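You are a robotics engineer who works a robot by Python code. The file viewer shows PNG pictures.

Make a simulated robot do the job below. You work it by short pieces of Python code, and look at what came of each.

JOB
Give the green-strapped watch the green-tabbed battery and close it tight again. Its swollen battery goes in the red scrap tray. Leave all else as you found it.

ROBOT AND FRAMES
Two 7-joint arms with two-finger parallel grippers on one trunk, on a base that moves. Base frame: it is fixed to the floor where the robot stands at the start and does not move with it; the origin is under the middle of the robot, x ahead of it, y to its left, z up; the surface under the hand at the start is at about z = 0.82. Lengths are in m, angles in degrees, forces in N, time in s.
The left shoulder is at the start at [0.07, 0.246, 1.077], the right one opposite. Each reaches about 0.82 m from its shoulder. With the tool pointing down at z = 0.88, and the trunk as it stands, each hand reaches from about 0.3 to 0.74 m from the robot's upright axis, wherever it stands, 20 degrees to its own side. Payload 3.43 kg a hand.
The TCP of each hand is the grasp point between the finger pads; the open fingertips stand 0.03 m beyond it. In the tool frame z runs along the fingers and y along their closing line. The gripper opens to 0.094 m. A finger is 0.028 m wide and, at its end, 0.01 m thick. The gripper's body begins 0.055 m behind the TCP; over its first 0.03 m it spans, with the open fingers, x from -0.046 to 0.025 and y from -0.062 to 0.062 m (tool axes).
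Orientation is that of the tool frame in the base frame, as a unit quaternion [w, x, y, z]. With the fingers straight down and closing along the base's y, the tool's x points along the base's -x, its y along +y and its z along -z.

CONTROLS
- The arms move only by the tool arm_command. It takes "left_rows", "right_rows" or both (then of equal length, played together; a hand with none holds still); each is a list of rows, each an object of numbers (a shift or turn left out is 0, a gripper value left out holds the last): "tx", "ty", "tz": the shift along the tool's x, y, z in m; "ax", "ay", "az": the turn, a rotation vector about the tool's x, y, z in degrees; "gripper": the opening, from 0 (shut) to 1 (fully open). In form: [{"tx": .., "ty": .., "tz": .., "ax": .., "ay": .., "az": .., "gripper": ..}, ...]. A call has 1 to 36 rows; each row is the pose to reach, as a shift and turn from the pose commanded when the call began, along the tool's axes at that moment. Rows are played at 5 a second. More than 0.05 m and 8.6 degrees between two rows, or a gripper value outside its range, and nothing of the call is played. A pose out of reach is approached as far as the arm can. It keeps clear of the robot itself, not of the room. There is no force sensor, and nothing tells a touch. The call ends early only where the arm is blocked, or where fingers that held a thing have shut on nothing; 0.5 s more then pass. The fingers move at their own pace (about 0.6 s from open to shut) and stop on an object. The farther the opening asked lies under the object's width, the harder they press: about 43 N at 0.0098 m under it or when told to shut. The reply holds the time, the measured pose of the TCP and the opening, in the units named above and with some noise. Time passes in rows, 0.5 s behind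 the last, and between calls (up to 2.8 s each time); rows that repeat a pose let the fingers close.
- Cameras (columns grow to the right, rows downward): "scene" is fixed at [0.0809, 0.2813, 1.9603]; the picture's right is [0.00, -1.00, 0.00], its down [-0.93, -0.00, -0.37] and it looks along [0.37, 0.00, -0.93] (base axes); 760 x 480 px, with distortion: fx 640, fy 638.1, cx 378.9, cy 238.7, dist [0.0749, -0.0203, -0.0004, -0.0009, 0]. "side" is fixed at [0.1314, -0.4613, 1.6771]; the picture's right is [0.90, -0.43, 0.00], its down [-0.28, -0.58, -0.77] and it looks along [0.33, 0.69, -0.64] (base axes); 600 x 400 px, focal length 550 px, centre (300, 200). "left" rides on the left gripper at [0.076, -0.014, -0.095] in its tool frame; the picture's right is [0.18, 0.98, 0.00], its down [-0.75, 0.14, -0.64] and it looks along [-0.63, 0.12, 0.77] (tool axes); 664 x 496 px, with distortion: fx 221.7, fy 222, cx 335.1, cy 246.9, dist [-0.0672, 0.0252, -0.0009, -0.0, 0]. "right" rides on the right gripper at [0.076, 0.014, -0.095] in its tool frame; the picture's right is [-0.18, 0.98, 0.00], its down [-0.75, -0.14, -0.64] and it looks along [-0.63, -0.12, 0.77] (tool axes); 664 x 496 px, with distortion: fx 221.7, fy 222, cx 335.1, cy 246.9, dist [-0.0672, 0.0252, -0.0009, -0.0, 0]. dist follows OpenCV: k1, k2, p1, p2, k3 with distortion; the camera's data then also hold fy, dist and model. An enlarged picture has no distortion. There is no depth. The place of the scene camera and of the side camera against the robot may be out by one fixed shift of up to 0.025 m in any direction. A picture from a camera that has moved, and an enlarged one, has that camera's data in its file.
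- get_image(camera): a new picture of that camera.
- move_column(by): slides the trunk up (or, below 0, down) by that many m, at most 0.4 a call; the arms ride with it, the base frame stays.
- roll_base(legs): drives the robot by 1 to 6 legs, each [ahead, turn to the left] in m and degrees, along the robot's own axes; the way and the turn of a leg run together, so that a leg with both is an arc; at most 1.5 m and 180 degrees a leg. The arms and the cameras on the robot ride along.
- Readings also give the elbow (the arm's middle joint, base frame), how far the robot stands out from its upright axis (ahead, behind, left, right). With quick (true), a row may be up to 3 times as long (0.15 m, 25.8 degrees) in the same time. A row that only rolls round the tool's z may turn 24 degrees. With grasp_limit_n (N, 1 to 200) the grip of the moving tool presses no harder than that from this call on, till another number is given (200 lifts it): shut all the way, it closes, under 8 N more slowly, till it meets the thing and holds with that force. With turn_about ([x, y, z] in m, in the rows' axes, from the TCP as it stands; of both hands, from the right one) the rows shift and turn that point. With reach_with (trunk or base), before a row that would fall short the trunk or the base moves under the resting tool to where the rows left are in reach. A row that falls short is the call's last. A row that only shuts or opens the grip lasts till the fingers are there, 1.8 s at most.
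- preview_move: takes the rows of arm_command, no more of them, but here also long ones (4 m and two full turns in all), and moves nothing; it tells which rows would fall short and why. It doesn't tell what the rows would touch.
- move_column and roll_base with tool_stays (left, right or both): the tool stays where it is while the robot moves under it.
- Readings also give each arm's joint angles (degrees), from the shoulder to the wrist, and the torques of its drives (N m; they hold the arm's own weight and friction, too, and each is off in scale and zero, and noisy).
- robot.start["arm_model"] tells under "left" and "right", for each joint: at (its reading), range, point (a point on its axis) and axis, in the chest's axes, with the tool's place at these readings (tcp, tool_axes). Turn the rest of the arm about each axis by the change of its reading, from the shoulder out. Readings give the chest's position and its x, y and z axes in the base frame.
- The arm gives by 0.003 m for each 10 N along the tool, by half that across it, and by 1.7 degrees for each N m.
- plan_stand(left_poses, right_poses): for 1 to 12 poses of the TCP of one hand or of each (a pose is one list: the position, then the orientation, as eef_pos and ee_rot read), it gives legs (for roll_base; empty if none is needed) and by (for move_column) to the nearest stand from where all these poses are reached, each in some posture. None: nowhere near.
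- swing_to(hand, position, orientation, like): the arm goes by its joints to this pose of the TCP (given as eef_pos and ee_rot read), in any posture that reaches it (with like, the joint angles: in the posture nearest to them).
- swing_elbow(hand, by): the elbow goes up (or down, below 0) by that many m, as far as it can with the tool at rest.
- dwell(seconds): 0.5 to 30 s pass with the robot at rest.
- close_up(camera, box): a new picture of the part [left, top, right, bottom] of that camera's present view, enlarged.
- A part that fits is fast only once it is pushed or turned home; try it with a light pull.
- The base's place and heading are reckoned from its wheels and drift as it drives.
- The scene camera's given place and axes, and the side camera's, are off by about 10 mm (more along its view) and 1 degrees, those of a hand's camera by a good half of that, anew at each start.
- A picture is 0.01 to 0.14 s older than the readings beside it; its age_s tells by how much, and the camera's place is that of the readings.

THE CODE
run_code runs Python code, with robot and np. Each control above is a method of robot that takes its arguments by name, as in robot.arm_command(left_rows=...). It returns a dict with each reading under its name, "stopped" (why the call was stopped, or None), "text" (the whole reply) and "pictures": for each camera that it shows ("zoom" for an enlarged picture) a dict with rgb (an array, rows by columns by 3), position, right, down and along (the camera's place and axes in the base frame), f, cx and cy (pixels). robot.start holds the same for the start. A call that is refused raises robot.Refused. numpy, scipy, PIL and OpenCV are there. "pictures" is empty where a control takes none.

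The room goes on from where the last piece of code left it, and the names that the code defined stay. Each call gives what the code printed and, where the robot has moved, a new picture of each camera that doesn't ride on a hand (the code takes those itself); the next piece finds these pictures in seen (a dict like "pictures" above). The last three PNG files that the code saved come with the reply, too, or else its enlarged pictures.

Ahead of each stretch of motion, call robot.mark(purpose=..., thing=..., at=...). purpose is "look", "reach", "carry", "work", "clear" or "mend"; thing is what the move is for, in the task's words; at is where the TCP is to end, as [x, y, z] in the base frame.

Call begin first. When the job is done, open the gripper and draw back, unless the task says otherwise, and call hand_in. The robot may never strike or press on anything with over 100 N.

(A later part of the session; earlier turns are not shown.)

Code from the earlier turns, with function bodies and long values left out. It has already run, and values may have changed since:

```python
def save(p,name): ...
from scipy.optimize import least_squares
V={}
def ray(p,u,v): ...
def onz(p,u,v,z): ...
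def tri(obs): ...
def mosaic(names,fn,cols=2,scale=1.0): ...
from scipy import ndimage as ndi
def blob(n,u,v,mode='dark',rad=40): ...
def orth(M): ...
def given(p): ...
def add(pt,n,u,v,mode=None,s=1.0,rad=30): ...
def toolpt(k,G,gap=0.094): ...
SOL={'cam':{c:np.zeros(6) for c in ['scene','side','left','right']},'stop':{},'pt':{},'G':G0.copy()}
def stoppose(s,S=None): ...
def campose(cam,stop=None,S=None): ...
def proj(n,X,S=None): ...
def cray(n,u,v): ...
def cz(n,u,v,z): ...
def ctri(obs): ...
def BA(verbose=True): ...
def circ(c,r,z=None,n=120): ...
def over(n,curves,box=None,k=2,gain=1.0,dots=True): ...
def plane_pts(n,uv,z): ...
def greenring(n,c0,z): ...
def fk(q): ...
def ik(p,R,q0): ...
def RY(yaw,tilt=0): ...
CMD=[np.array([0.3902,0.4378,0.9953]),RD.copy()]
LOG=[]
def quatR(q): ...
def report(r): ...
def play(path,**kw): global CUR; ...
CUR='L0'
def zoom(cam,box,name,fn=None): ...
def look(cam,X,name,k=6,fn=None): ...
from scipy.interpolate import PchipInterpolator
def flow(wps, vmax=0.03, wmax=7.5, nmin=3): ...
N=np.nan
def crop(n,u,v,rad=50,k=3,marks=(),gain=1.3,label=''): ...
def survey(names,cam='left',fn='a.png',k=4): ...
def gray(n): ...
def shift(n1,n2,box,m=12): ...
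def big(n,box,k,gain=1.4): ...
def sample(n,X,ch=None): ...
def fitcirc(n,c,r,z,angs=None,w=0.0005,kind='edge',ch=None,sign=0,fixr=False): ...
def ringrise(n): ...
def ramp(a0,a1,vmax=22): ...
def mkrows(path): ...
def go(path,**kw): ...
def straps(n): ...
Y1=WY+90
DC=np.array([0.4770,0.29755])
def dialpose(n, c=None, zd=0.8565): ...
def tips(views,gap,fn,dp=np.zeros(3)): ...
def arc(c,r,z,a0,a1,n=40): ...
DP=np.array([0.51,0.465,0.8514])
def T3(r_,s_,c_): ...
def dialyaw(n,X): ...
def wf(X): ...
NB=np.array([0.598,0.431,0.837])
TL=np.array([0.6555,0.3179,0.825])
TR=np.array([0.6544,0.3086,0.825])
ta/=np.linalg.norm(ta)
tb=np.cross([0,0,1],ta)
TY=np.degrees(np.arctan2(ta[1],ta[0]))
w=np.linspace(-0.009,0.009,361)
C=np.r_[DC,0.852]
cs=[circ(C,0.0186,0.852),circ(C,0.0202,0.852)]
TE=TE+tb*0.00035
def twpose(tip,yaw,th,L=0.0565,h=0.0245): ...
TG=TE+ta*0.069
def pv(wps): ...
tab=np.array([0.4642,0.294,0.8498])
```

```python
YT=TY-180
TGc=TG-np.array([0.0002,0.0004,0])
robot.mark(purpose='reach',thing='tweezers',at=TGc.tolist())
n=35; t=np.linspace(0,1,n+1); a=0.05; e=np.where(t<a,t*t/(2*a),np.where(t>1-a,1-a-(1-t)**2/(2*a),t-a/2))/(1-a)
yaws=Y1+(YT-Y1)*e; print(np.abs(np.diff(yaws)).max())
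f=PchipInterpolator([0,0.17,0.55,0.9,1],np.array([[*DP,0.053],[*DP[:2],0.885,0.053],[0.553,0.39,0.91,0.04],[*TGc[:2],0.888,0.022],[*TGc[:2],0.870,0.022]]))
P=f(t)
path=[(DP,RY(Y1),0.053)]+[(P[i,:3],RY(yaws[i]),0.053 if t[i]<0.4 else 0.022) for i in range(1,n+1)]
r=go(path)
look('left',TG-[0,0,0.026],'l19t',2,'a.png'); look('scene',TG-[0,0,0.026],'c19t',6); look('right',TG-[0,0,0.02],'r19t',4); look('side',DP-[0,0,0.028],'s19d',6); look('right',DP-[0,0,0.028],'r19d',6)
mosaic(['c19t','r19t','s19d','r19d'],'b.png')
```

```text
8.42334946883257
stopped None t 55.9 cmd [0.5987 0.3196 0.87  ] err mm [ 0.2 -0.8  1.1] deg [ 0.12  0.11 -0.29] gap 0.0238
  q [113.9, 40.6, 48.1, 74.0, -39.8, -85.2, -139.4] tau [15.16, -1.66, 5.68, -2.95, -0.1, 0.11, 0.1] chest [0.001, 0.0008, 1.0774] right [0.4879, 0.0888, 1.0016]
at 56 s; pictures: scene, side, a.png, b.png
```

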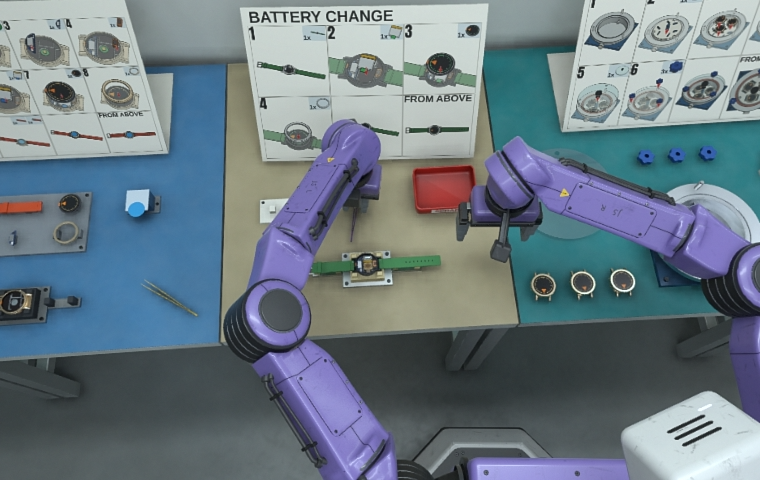

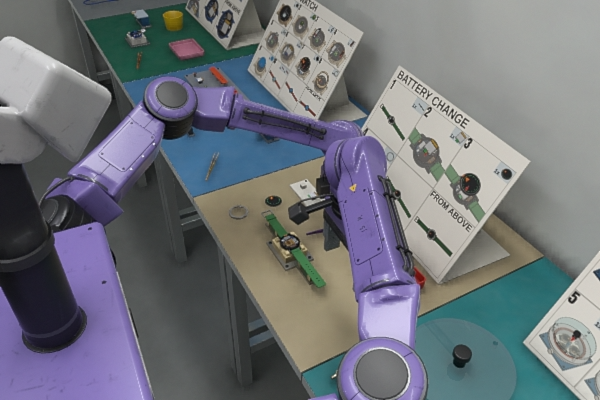

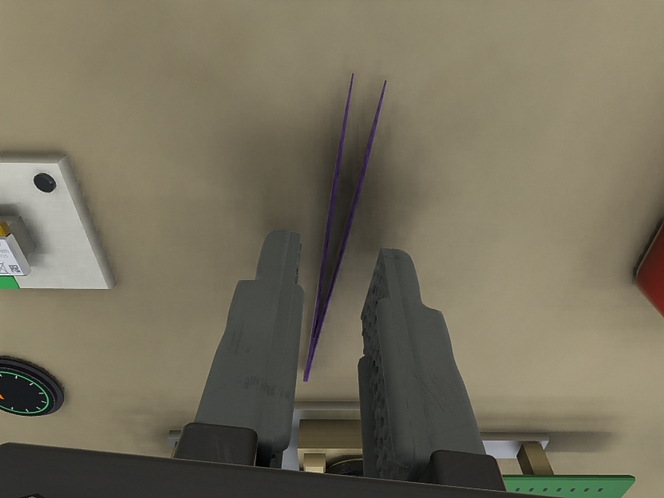

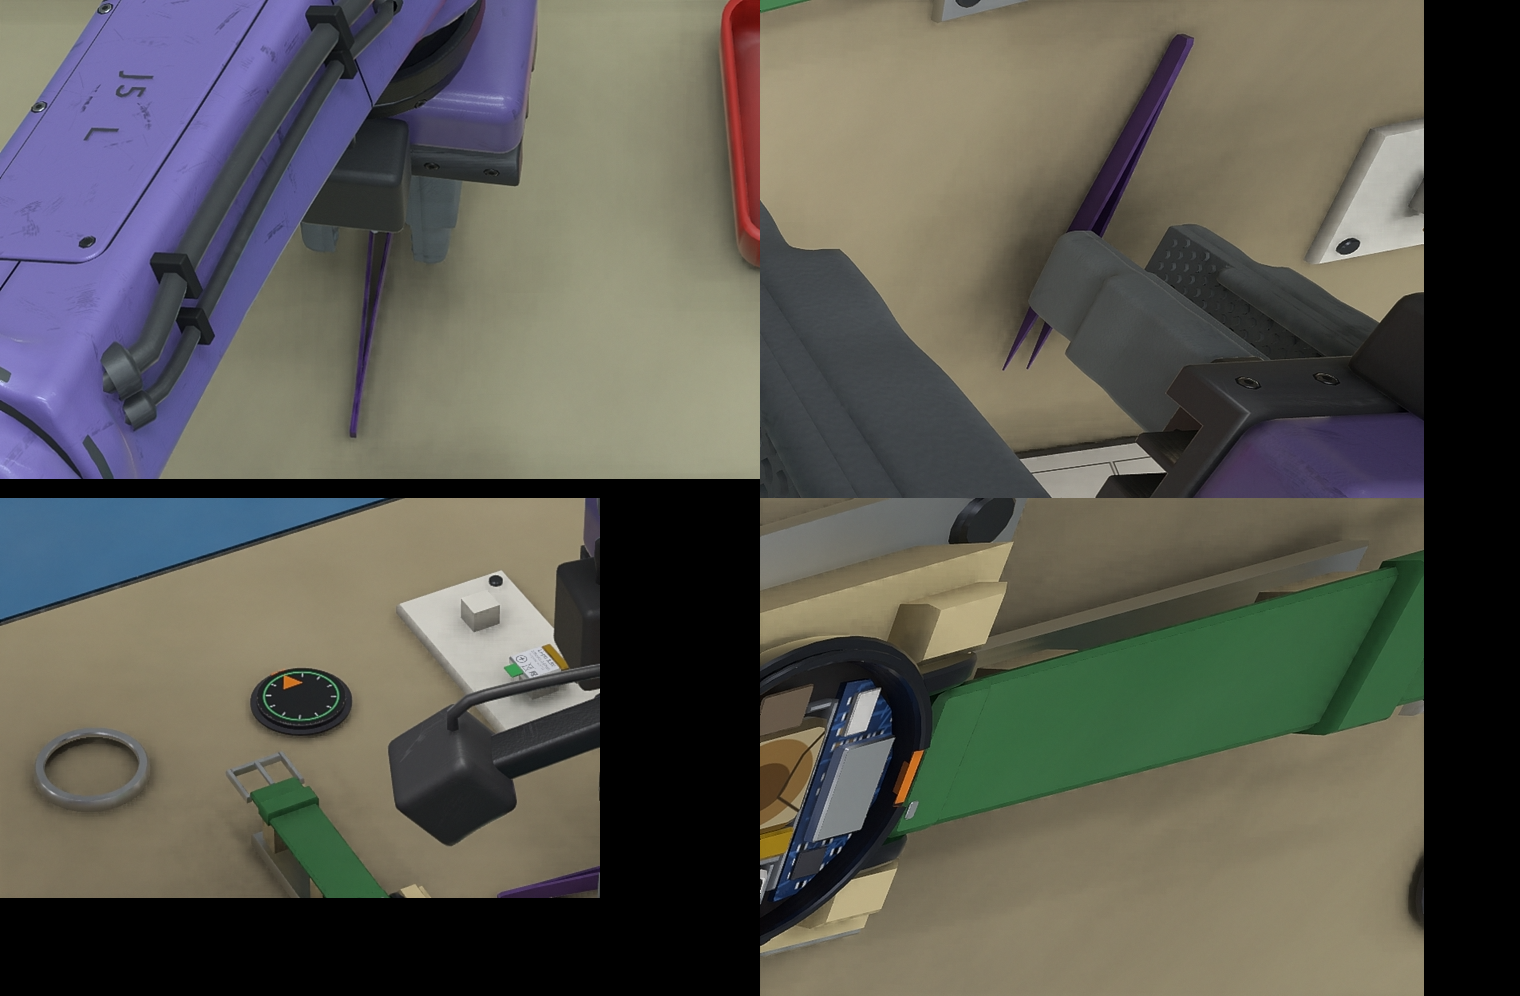

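```python
def locate(obs,stop=None,sp=0.001,sr=0.003):
    # obs: (view,u,v,X world) or (view,u,v,('tool',xyz))
    stop=stop or CUR
    def res(x):
        SOL['stop'][stop]=x; p,R=stoppose(stop); r=[]
        for n,u,v,X in obs:
            if isinstance(X,tuple): X=p+R@X[1]
            r+=list(proj(n,X)-[u,v])
        return np.r_[r,x[:3]/sp,x[3:]/sr]
    o=least_squares(res,np.zeros(6),x_scale=1e-3,loss='soft_l1',f_scale=1.5); SOL['stop'][stop]=o.x
    print(stop,'true-cmd mm',(o.x[:3]*1000).round(2),'deg',np.degrees(o.x[3:]).round(2),'res',o.fun[:-6].round(1)); return o.x
locate([('l19t',353,73,TL),('l19t',386,80,TR),('l19t',*blob('l19t',44,182,'dark',25)[:2],SOL['pt']['sboltR']),('l19t',306,381,TE+ta*0.002+[0,0,0.004])])
tips(['r19t','c19t'],0.0238,'a.png')
p,R=stoppose(CUR); print([(R.T@(X-p)*1000).round(1) for X in [TL,TR,TE]])
look('left',[0.51,0.465,0.825],'l19d',6); look('left',NB,'l19b',5); mosaic(['l19d','l19b'],'b.png')
```

```text
L19 true-cmd mm [ 0.11 -0.08  1.2 ] deg [-0.05  0.07 -0.2 ] res [ 0.2 -0.1  0.1  0.2  0.2 -0.7 -0.6  1.6]
[array([56.5, -5.1, 46.1]), array([56.5,  4.3, 46.1]), array([-68.9,  -0.3,  46.3])]
at 56 s; pictures: a.png, b.png
```

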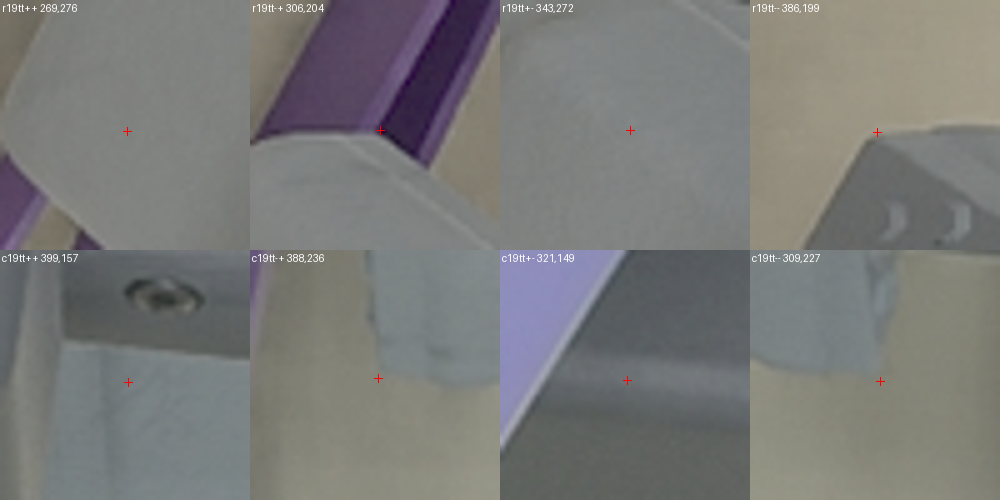

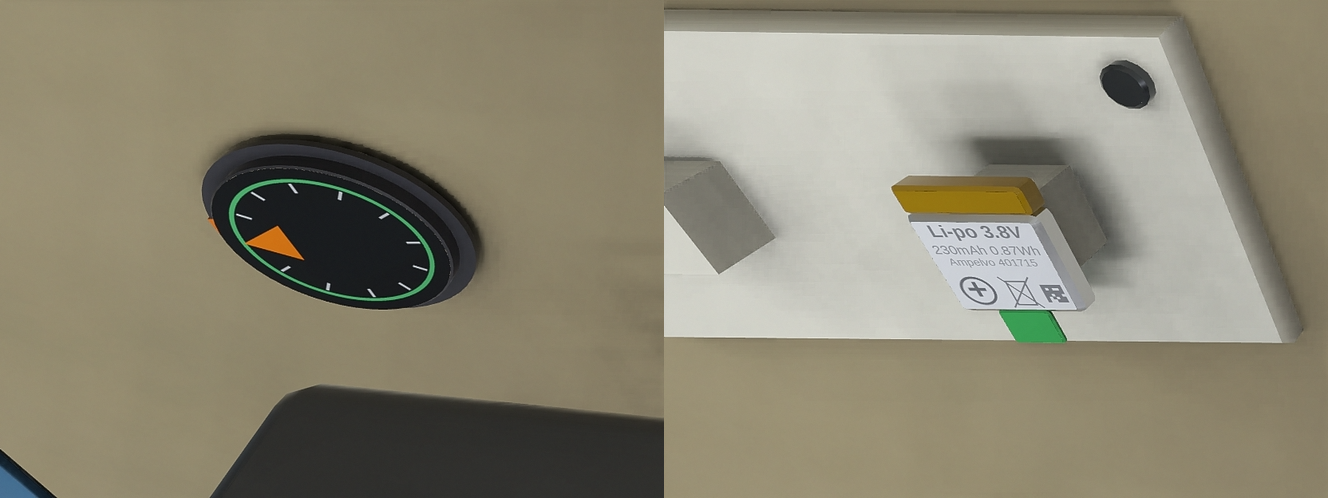

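```python
TGc=np.array([0.5987,0.31995,0.8502])
path=flow([[*CMD[0],YT,0,N],[*TGc,YT,0,N]],vmax=0.006); path=[(p,R,0.014) for p,R,_ in path]+[(TGc,RY(YT),0.0)]
r=go(path,grasp_limit_n=1.0)
def tipview(name,k=4):
    p,R=stoppose(CUR); return look('left',p+R@np.array([0.036,0,0.026]),name,k)
tipview('l20t',2.5); look('scene',TG-[0,0,0.026],'c20t',6); look('right',TG-[0,0,0.02],'r20t',4)
big('l20t',None,1.6,1.3).save('a.png'); mosaic(['c20t','r20t'],'b.png')
```

```text
stopped None t 57.8 cmd [0.5987 0.32   0.8502] err mm [ 1.3 -1.4 -0.1] deg [-0.01 -0.23  0.05] gap 0.0034
  q [111.9, 40.4, 47.6, 74.0, -41.7, -81.9, -140.3] tau [15.83, -0.95, 5.55, -2.75, -0.05, 0.08, 0.09] chest [0.0007, 0.0009, 1.0774] right [0.4877, 0.0888, 1.0017]
at 58 s; pictures: scene, side, a.png, b.png
```

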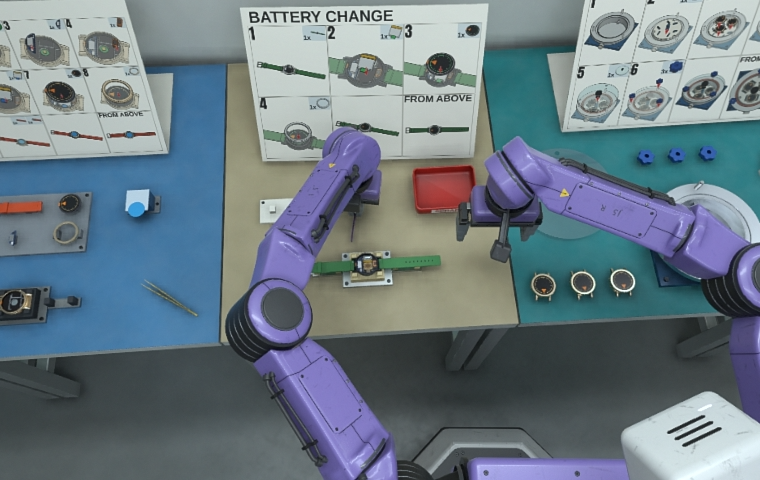

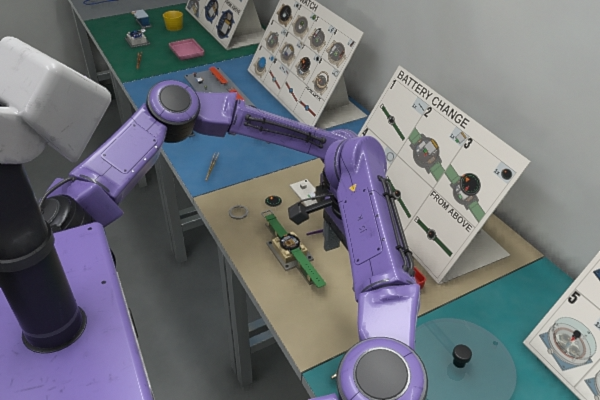

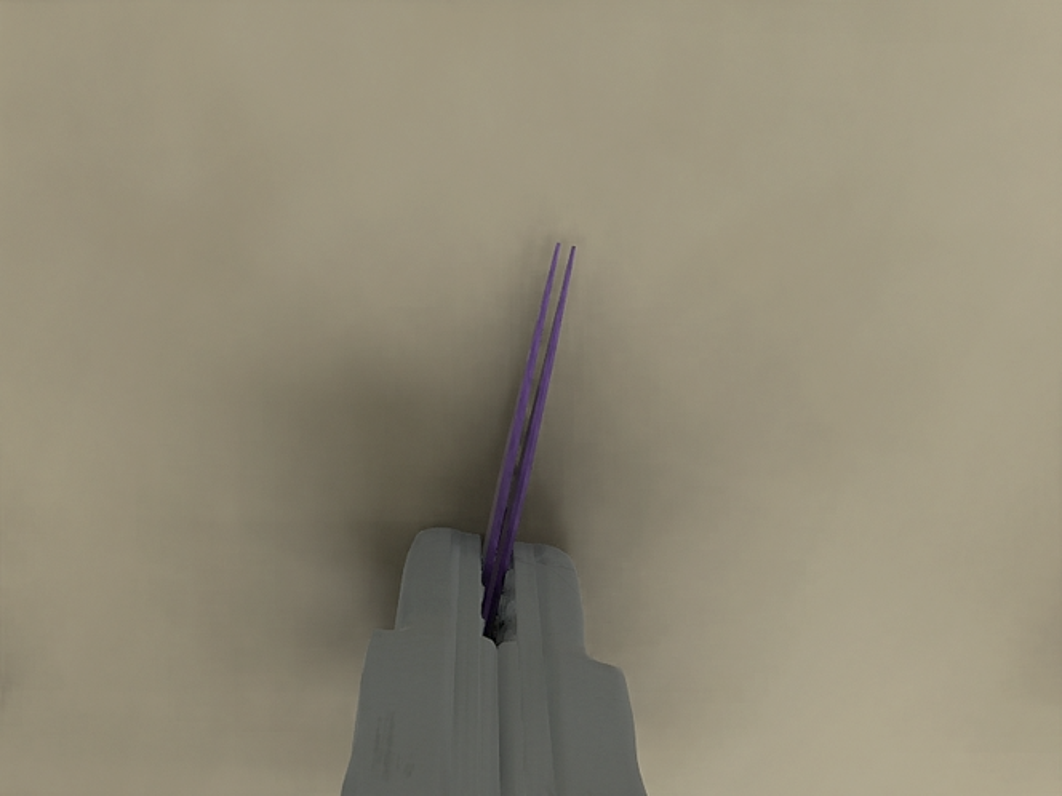

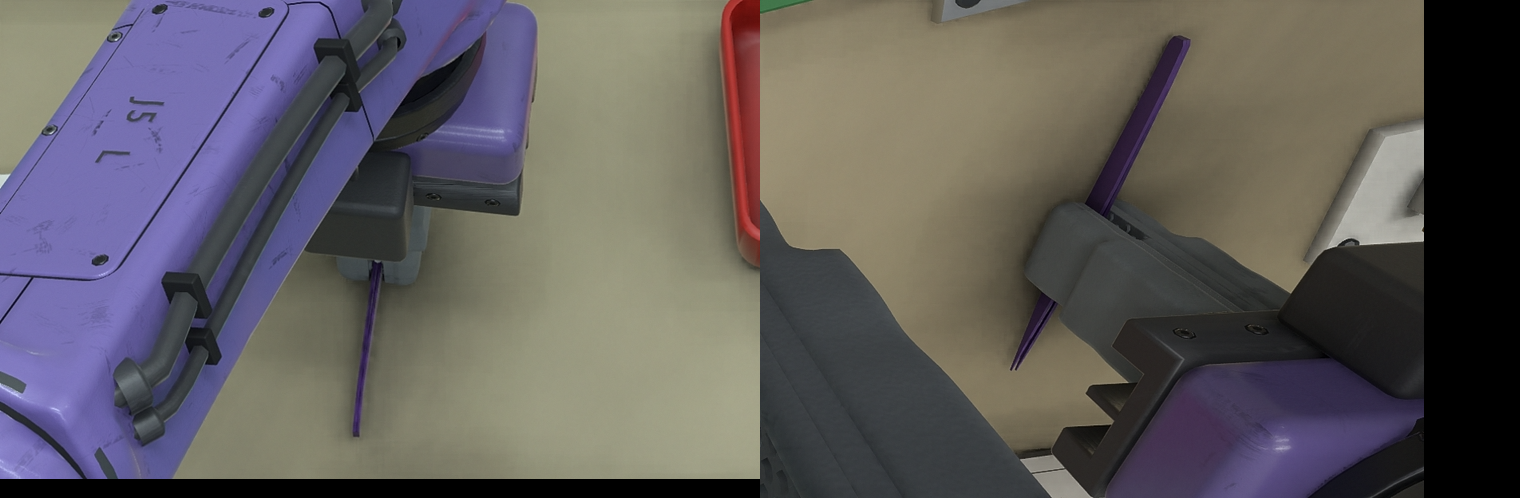

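```python
def twtips(n,h=0.0255,show=True):
    # the tweezers' legs in the tool frame, on the plane tool z = h
    p,R=stoppose(V[n]['stop']); xs=np.arange(0.022,0.07,0.0001); ys=np.arange(-0.014,0.014,0.00004)
    X=p+np.stack(np.broadcast_arrays(xs[:,None],ys[None,:],h),-1)@R.T
    g=sample(n,X,[0.3,-1,0.7]); bg=np.median(g); m=g>bg+0.35*(g.max()-bg); lab,k=ndi.label(m); out=[]
    for l in 1+np.argsort(-ndi.sum(m,lab,range(1,k+1)))[:2]:
        ii,jj=np.nonzero(lab==l); xt=xs[ii.max()]; s=(xs[ii]>xt-0.004)&(xs[ii]<xt-0.001); out.append((xt*1000,ys[jj[s]].mean()*1000))
    out=np.array(sorted(out,key=lambda a:a[1]))
    if show: print(n,'tips x,y',out.round(2).tolist(),'apart',round(out[1,1]-out[0,1],2))
    return out
robot.mark(purpose='reach',thing='tweezers',at=TGc.tolist())
r=go([(TGc,RY(YT),0.0072)],grasp_limit_n=8)
tipview('l21t',3); twtips('l21t'); look('scene',TG-[0,0,0.026],'c21t',6); look('right',TG-[0,0,0.02],'r21t',4)
big('l21t',None,1.6,1.3).save('a.png'); mosaic(['c21t','r21t'],'b.png')
```

```text
stopped None t 58.6 cmd [0.5987 0.32   0.8502] err mm [ 1.3 -1.   0. ] deg [ 0.11 -0.12 -0.06] gap 0.007
  q [111.8, 40.3, 47.6, 73.8, -41.4, -82.1, -140.4] tau [15.84, -1.28, 5.36, -2.92, 0.01, 0.05, 0.06] chest [0.0008, 0.0009, 1.0774] right [0.4877, 0.0888, 1.0017]
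l21t tips x,y [[56.5, -3.83], [56.5, 3.43]] apart 7.27
at 59 s; pictures: scene, side, a.png, b.png
```

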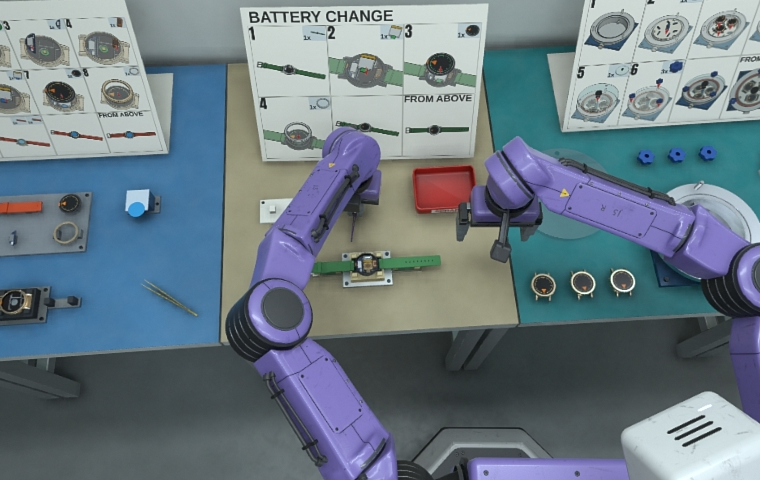

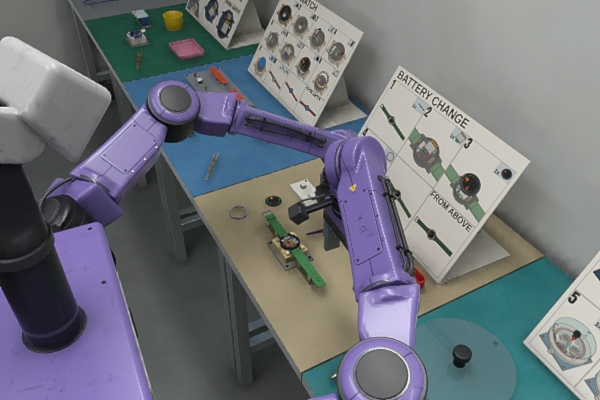

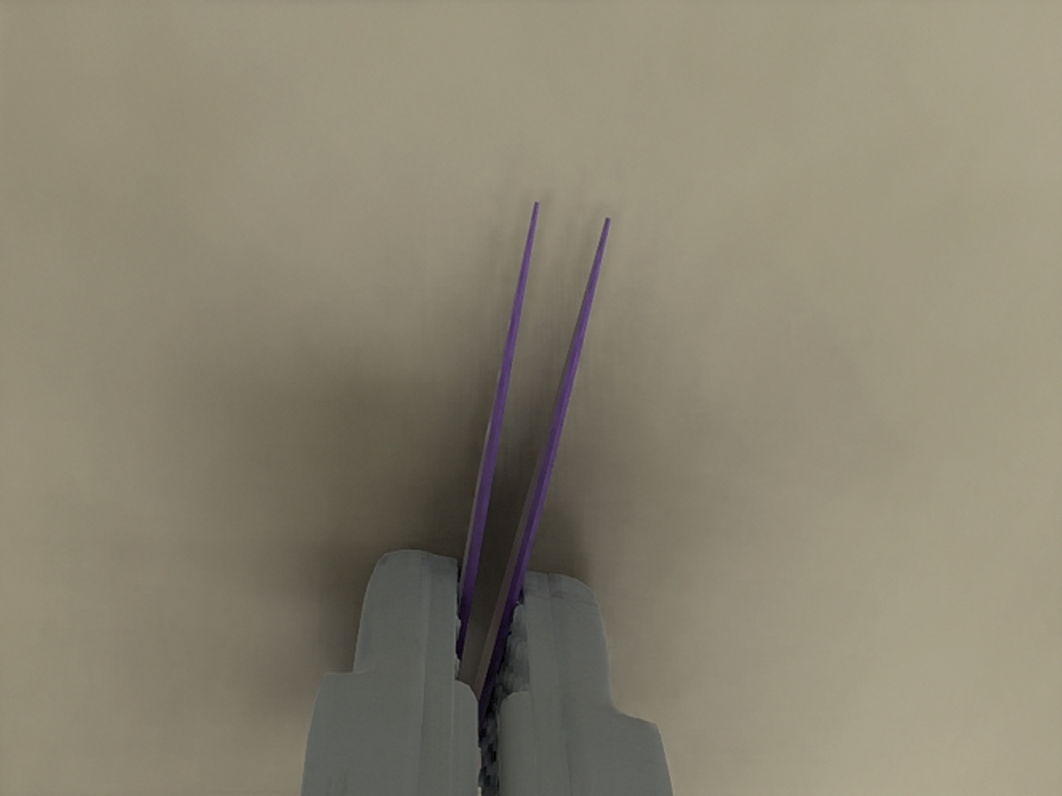

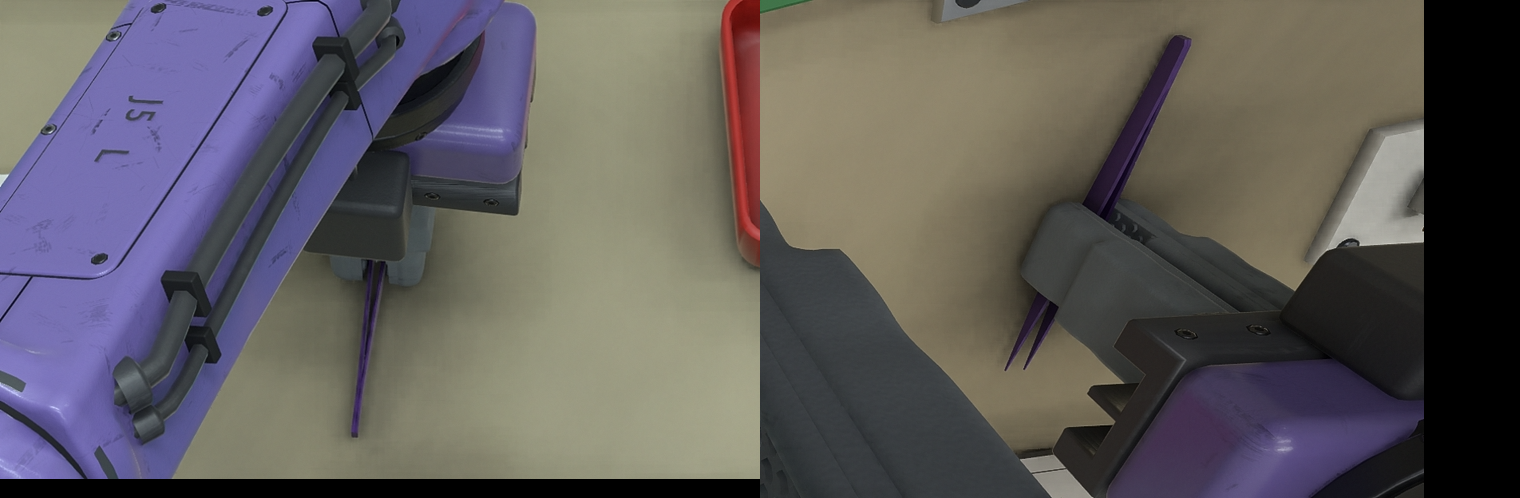

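```python
def twinner(n,h=0.0255,back=0.002):
    p,R=stoppose(V[n]['stop']); o=twtips(n,h,False); ys=np.arange(-0.012,0.012,0.00002); x=o[:,0].mean()/1000-back
    g=np.mean([sample(n,p+np.stack(np.broadcast_arrays(x+dx,ys,h),-1)@R.T,[0,-1,0]) for dx in np.linspace(-0.0005,0.0005,7)],0); g=g-ndi.median_filter(g,301); m=g>0.5*g.max(); e=ys[1:][m[1:]!=m[:-1]]*1000
    print(n,'tip x',o[:,0].round(2),'edges',e.round(2),'inner',round(e[2]-e[1],2) if len(e)==4 else None)
def tipzoom(name,k=6):
    p,R=stoppose(CUR); return look('left',p+R@np.array([0.050,0,0.0255]),name,k)
tipzoom('l21z',4); twinner('l21z')
robot.mark(purpose='carry',thing='tweezers',at=(TGc+[0,0,0.005]).tolist())
r=go([(TGc,RY(YT),0.004),(TGc,RY(YT),0.0081)]+[(TGc+[0,0,d],RY(YT),None) for d in [0.001,0.003,0.005]])
tipzoom('l22z',4); twinner('l22z'); look('scene',TG-[0,0,0.026],'c22t',6); look('right',TG-[0,0,0.02],'r22t',4); look('side',[0.55,0.325,0.824],'s22t',6)
mosaic(['l21z','l22z'],'a.png'); mosaic(['r21t','r22t','s18t','s22t'],'b.png')
```

```text
l21z tip x [56.5 56.5] edges [-4.1  -3.56  3.12  3.7 ] inner 6.68
stopped None t 60.2 cmd [0.5987 0.32   0.8552] err mm [0.2 0.7 0.9] deg [-0.01 -0.11 -0.06] gap 0.0079
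  q [112.5, 40.5, 47.6, 73.9, -41.0, -82.8, -140.3] tau [16.1, -1.33, 5.61, -3.05, 0.14, -0.04, 0.11] chest [0.0008, 0.0009, 1.0774] right [0.4877, 0.0888, 1.0017]
l22z tip x [56.  56.1] edges [-4.64 -4.12  3.98  4.64] inner 8.1
at 60 s; pictures: scene, side, a.png, b.png
```

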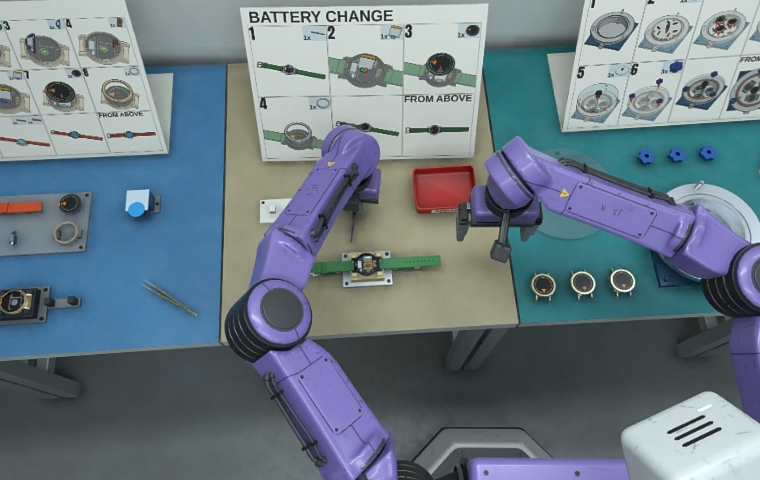

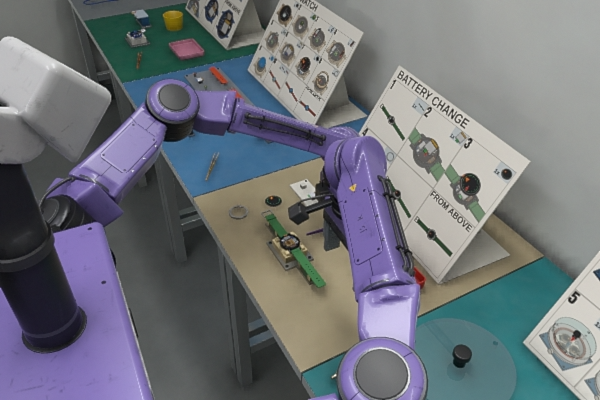

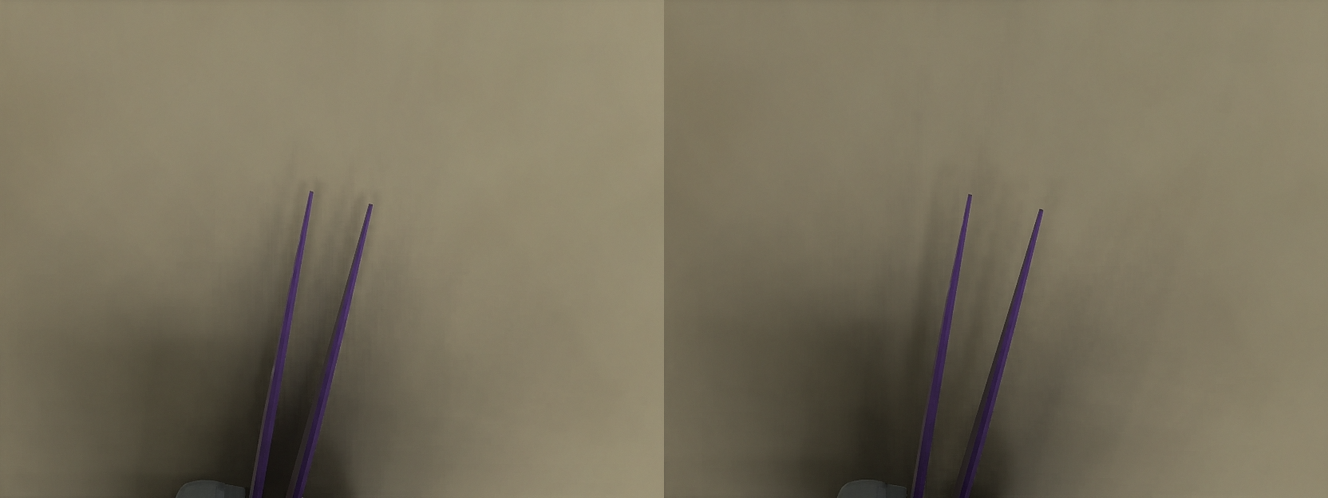

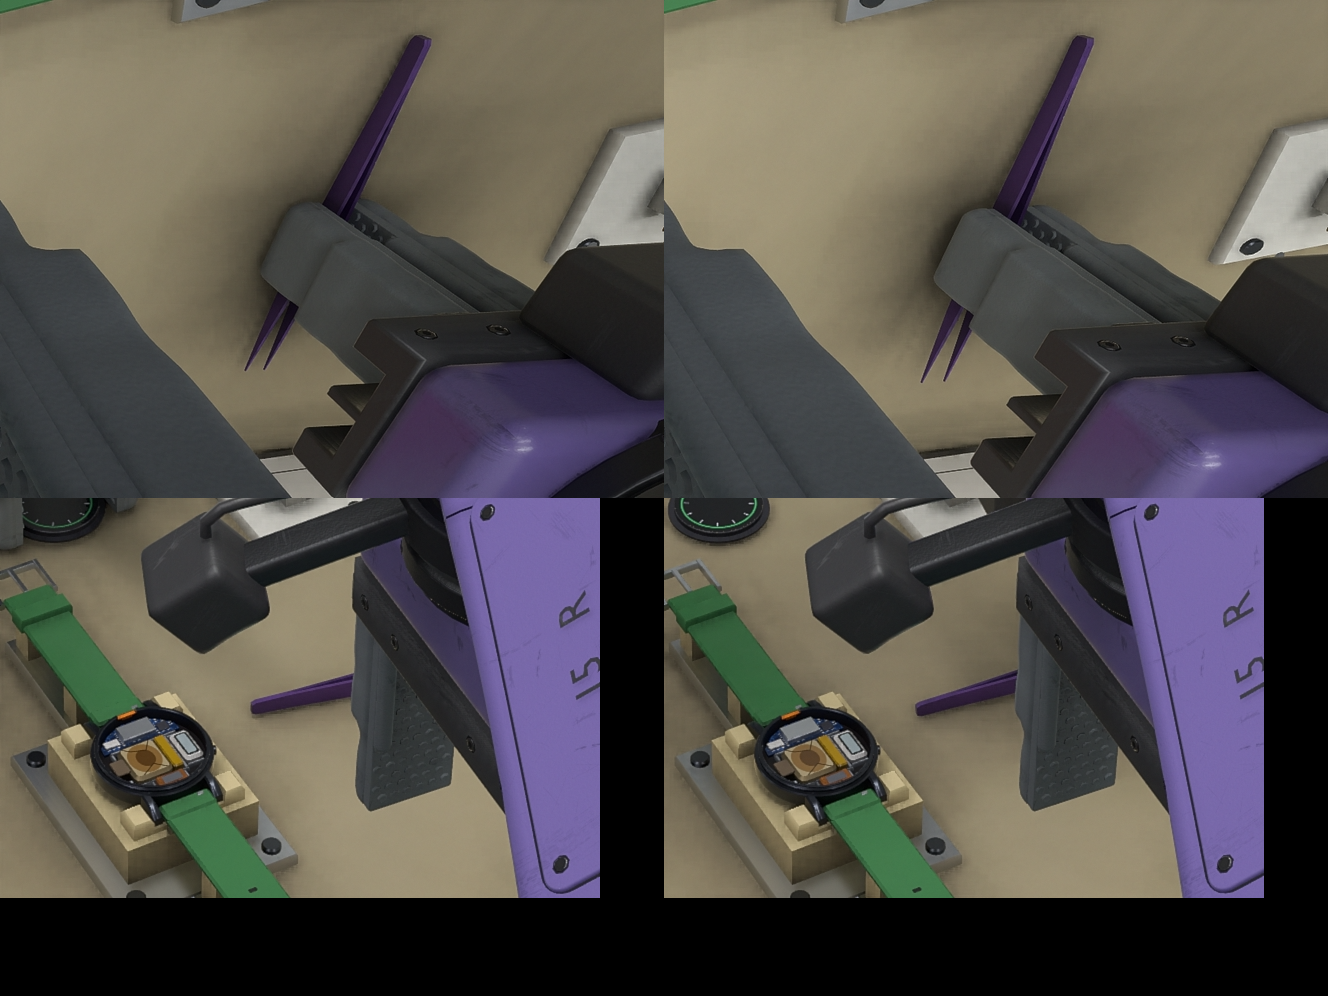

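```python
def tippx(n,u,v,rad=10,d=(0,-1)):
    im=V[n]['rgb'].astype(float); g=im@np.array([0.3,-1,0.7]); x0,y0=int(u-rad),int(v-rad); s=g[y0:y0+2*rad+1,x0:x0+2*rad+1]; bg=np.median(s)
    yy,xx=np.nonzero(s>bg+0.35*(s.max()-bg)); k=xx*d[0]+yy*d[1]; m=k>=k.max()-1; return (n,xx[m].mean()+x0,yy[m].mean()+y0)
for l,rr,a,b in [('l21z','r21t',(311,192),(264,370)),('l21z','r21t',(371,204),(245,370)),('l22z','r22t',(306,195),(280,381)),('l22z','r22t',(378,209),(257,382))]:
    X,e=ctri([tippx(l,*a),tippx(rr,*b,d=(-.4,.9))]); p,R=stoppose(V[l]['stop']); print(X,e,(R.T@(X-p)*1000).round(1))
print(shift('r21t','r22t',(262,198,330,280),16),proj('r21t',TG+[0,0,-0.025])-proj('r21t',TG+[0,0,-0.026]),shift('r21t','r22t',(395,28,440,75)))
s=np.arange(0.5,125.5); h=np.interp(s,[0,63,77,85,125],[7.8,9.8,9.2,8.4,0.8]); t=np.interp(s,[0,100,125],[1,1,0.5]); print('balance',(s*h*t).sum()/(h*t).sum())
```

```text
[0.6553 0.3172 0.8244] [0.3 0.3] [56.6 -3.7 25.8]
[0.6546 0.3099 0.8245] [0.24 0.24] [56.6  3.6 25.7]
[0.6553 0.3184 0.8325] [0.16 0.16] [56.4 -4.8 22.7]
[0.6545 0.3098 0.8327] [0.04 0.04] [56.6  3.8 22.5]
(array([7.2, 3.4]), 0.85) [1.7755 1.3521] (array([-0.8,  0. ]), 0.98)
balance 53.655639947117415
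at 60 s; pictures: none, as the robot has not moved
```

```python
TG2=TGc-ta*0.028; TG2[2]=0.8500
robot.mark(purpose='mend',thing='tweezers (grip at their balance point)',at=TG2.tolist())
R_=RY(YT); up=np.array([0,0,1.])
path=[(TGc+up*0.0025,R_,None),(TGc+up*0.0003,R_,None),(TGc+up*0.0003,R_,0.0125)]
path+=[(TGc+(TG2-TGc)*e+up*d,R_,None) for e,d in [(0.12,0.0012),(0.4,0.002),(0.72,0.0018),(0.93,0.0008),(1,0)]]
path+=[(TG2,R_,0.0026),(TG2,R_,0.0059)]+[(TG2+up*d,R_,None) for d in [0.001,0.003,0.005]]
r=go(path)
def tipzoom(name,k=4,x=0.078):
    p,R=stoppose(CUR); return look('left',p+R@np.array([x,0,0.0255]),name,k)
def twtips(n,h=0.0255,show=True,x0=0.05):
    p,R=stoppose(V[n]['stop']); xs=np.arange(x0,x0+0.048,0.0001); ys=np.arange(-0.014,0.014,0.00004)
    X=p+np.stack(np.broadcast_arrays(xs[:,None],ys[None,:],h),-1)@R.T
    g=sample(n,X,[0.3,-1,0.7]); bg=np.median(g); m=g>bg+0.35*(g.max()-bg); lab,k=ndi.label(m); out=[]
    for l in 1+np.argsort(-ndi.sum(m,lab,range(1,k+1)))[:2]:
        ii,jj=np.nonzero(lab==l); xt=xs[ii.max()]; s=(xs[ii]>xt-0.004)&(xs[ii]<xt-0.001); out.append((xt*1000,ys[jj[s]].mean()*1000))
    return np.array(sorted(out,key=lambda a:a[1]))
tipzoom('l23z'); look('scene',TG-[0,0,0.026],'c23t',6); look('right',TG-[0,0,0.02],'r23t',4); look('side',[0.55,0.325,0.824],'s23t',6)
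mosaic(['l23z','c23t'],'a.png'); mosaic(['r21t','r23t','s18t','s23t'],'b.png'); twinner('l23z')
```

```text
stopped None t 64.1 cmd [0.5709 0.3231 0.855 ] err mm [0.7 0.2 0. ] deg [-0.13 -0.22 -0.06] gap 0.0063
  q [116.5, 45.2, 45.0, 82.9, -43.9, -80.9, -137.6] tau [15.05, -1.72, 5.89, -3.01, 0.07, -0.06, 0.09] chest [0.0008, 0.0009, 1.0774] right [0.4877, 0.0888, 1.0017]
l23z tip x [84.1 83.8] edges [-2.98 -2.44  5.86  6.46] inner 8.3
at 64 s; pictures: scene, side, a.png, b.png
```

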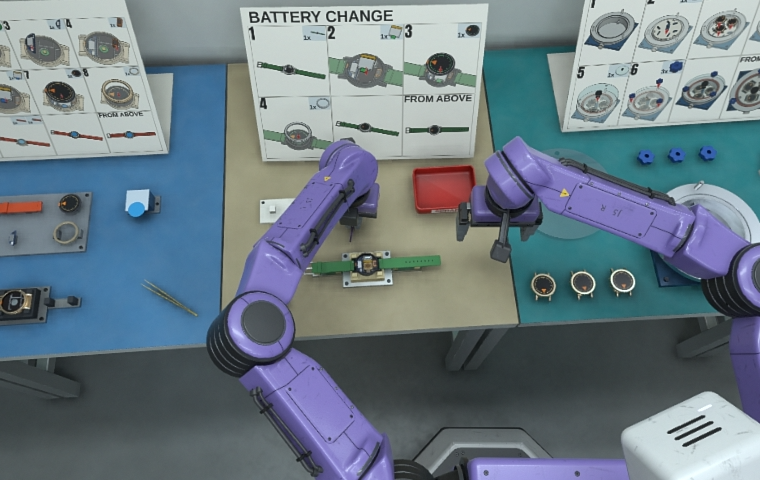

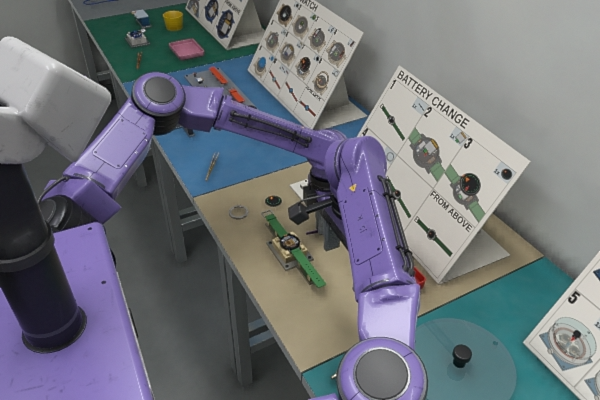

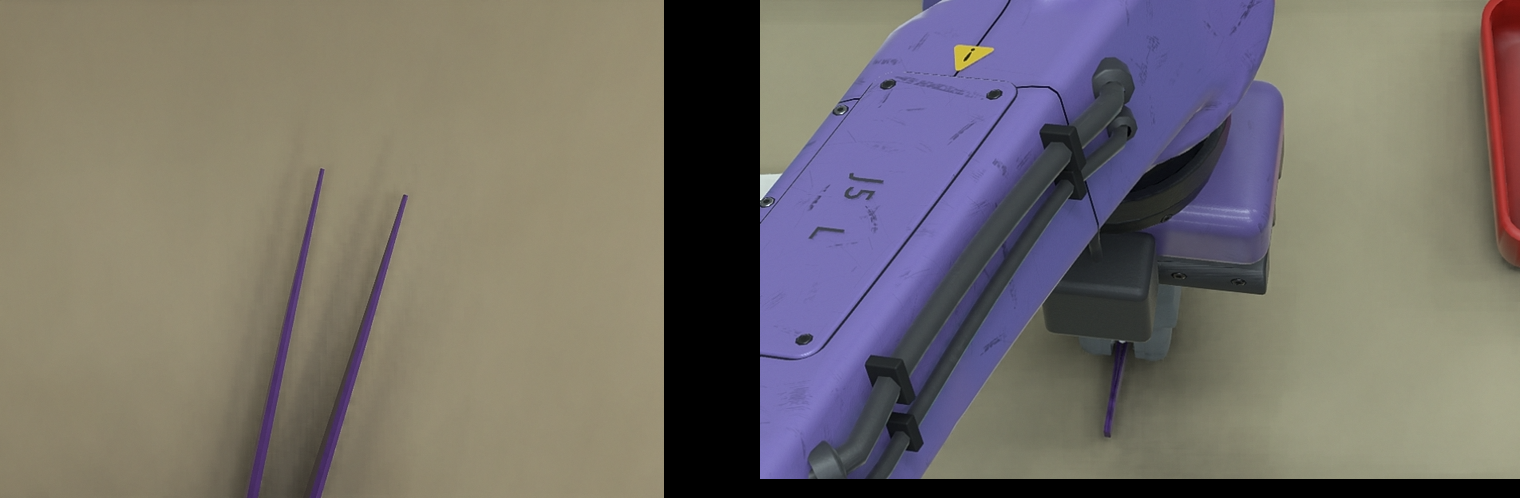

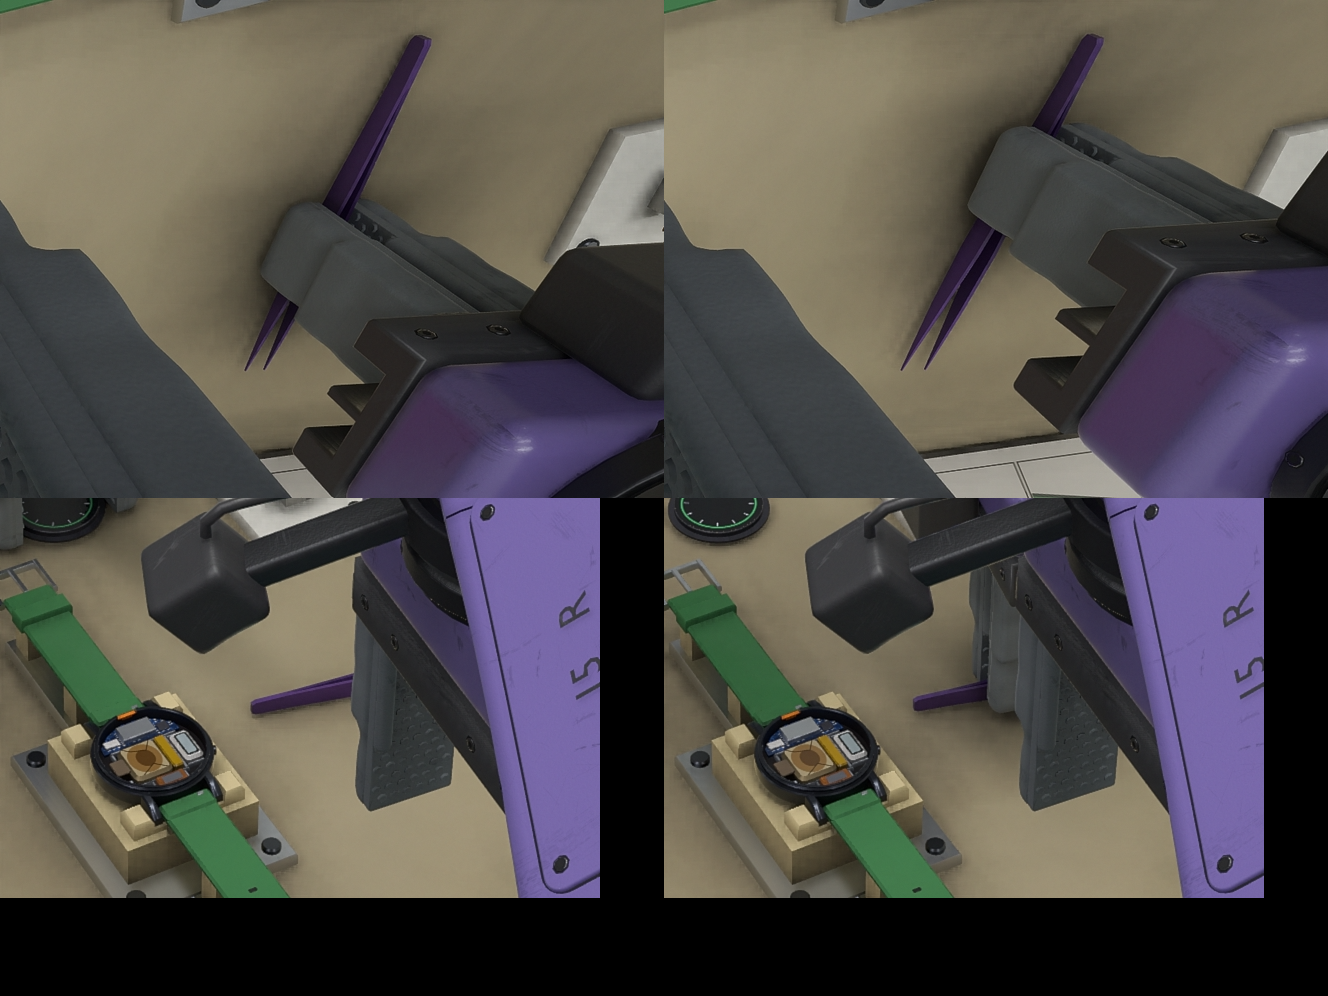

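```python
def fgap(n):
    p,R=stoppose(V[n]['stop']); ys=np.arange(-0.03,0.03,0.00002); out=[]
    g=np.mean([sample(n,p+np.stack(np.broadcast_arrays(0.0139,ys,z),-1)@R.T,[1,0,0]) for z in np.linspace(0.016,0.022,9)],0); d=np.gradient(ndi.gaussian_filter1d(g,6))
    a=ys[np.argmin(np.where(ys<-0.009,d,0))]; b=ys[np.argmax(np.where(ys>0.009,d,0))]; return round(a*1000,2),round(b*1000,2),round((b-a)*1000,2)
def fzoom(name):
    p,R=stoppose(CUR); return look('left',p+R@np.array([0.02,0,0.0255]),name,5)
fzoom('l23f'); print([fgap(n) for n in ['l20t','l21t','l23f','l19t']])
for l,rr,a,b in [('l23z','r23t',(322,169),(262,370)),('l23z','r23t',(405,195),(238,370))]:
    X,e=ctri([tippx(l,*a),tippx(rr,*b,d=(-.4,.9))]); p,R=stoppose(V[l]['stop']); print(X,e,(R.T@(X-p)*1000).round(1))
X=cz('c23t',347,434,0.826);print(X,(R.T@(X-p)*1000).round(1))
big('l23f',(150,100,520,400),3,1.5).save('a.png')
print(LOG[-1][2]['text'])
```

```text
[(np.float64(-12.94), np.float64(12.04), np.float64(24.98)), (np.float64(-20.62), np.float64(13.76), np.float64(34.38)), (np.float64(-14.12), np.float64(13.48), np.float64(27.6)), (np.float64(-23.08), np.float64(22.18), np.float64(45.26))]
[0.6551 0.3157 0.8246] [0.19 0.19] [84.5 -2.1 30.4]
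[0.6536 0.3065 0.8248] [0.1 0.1] [84.1  7.2 30.2]
[0.5304 0.3293 0.826 ] [-40.9  -1.6  29. ]
clock: 64.1
left_eef_pos: [0.5716, 0.3233, 0.855]
left_ee_rot: [0.001, 0.998, -0.057, 0.002]
left_finger_gap: 0.0063
left_joint angles: [116.5, 45.2, 45.0, 82.9, -43.9, -80.9, -137.6]
left_joint torques: [15.05, -1.72, 5.89, -3.01, 0.07, -0.06, 0.09]
left_elbow: [0.2766, 0.4366, 1.1584]
right_eef_pos: [0.4877, 0.0888, 1.0017]
right_ee_rot: [-0.001, 0.0, 1.0, 0.0]
right_finger_gap: 0.094
right_joint angles: [101.2, -0.5, 95.2, 69.3, 56.6, 122.3, -151.2]
right_joint torques: [15.89, 1.99, 7.34, -2.28, -0.08, -0.06, -0.25]
right_elbow: [0.3546, -0.2134, 1.1344]
left joints allow a turn about the tool's z of: [40.0, -360.0]
trunk travel left (down, up): [-0.657, 0.183]
robot x, y, heading: [0.0015, 0.0029, -0.1]
stands out: [0.676, 0.272, 0.515, 0.309]
chest position: [0.0008, 0.0009, 1.0774]
chest axes: [[1.0, 0.0, -0.0001], [0.0, 1.0, -0.0001], [0.0001, 0.0001, 1.0]]
at 64 s; pictures: a.png
```

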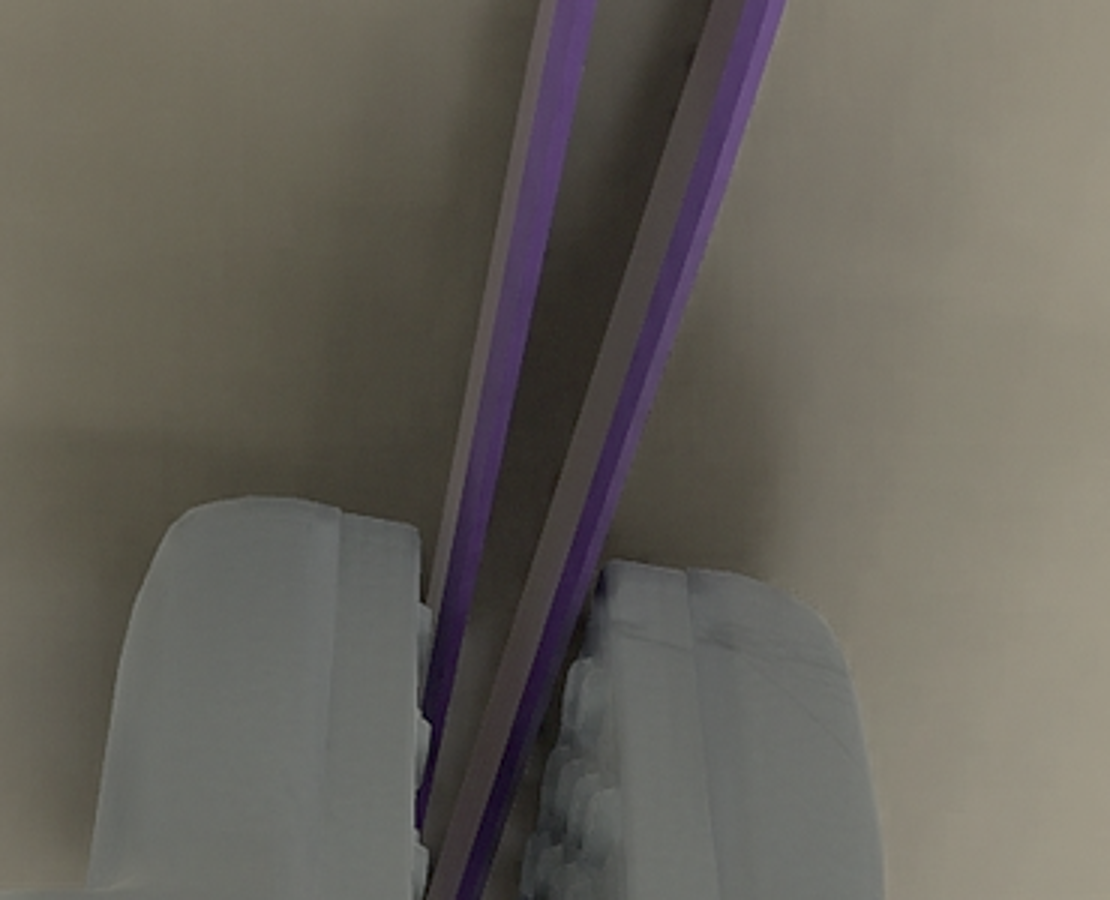

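```python
YT2=YT-1.9; TG3=TG2+RY(YT)@np.array([0,-0.00024,0]); R_=RY(YT2)
robot.mark(purpose='mend',thing='tweezers (grip at their balance point)',at=TG3.tolist())
path=[(TG3+up*0.003,RY(YT-1),0.010),(TG3+up*0.001,R_,0.010),(TG3,R_,0.010),(TG3,R_,0.0051)]+[(TG3+up*d,R_,None) for d in [0.0003,0.0015,0.004,0.007,0.009]]
r=go(path)
tipzoom('l24z'); fzoom('l24f'); look('scene',TG-[0,0,0.026],'c24t',6); look('right',TG-[0,0,0.02],'r24t',4); look('side',[0.55,0.325,0.824],'s24t',6)
mosaic(['l24z','c24t'],'a.png'); mosaic(['r23t','r24t','s23t','s24t'],'b.png'); twinner('l24z'); print(fgap('l24f'))
```

```text
stopped None t 66.6 cmd [0.5709 0.3233 0.859 ] err mm [0.6 0.7 0.5] deg [-0.13 -0.22  0.23] gap 0.004
  q [117.1, 45.4, 45.2, 83.0, -43.6, -81.6, -139.0] tau [15.03, -1.91, 6.11, -3.33, 0.13, -0.02, 0.04] chest [0.0008, 0.0009, 1.0774] right [0.4877, 0.0888, 1.0017]
l24z tip x [84.9 84.8] edges [-2.66 -2.14  3.14  3.74] inner 5.28
(np.float64(-13.28), np.float64(12.68), np.float64(25.96))
at 67 s; pictures: scene, side, a.png, b.png
```

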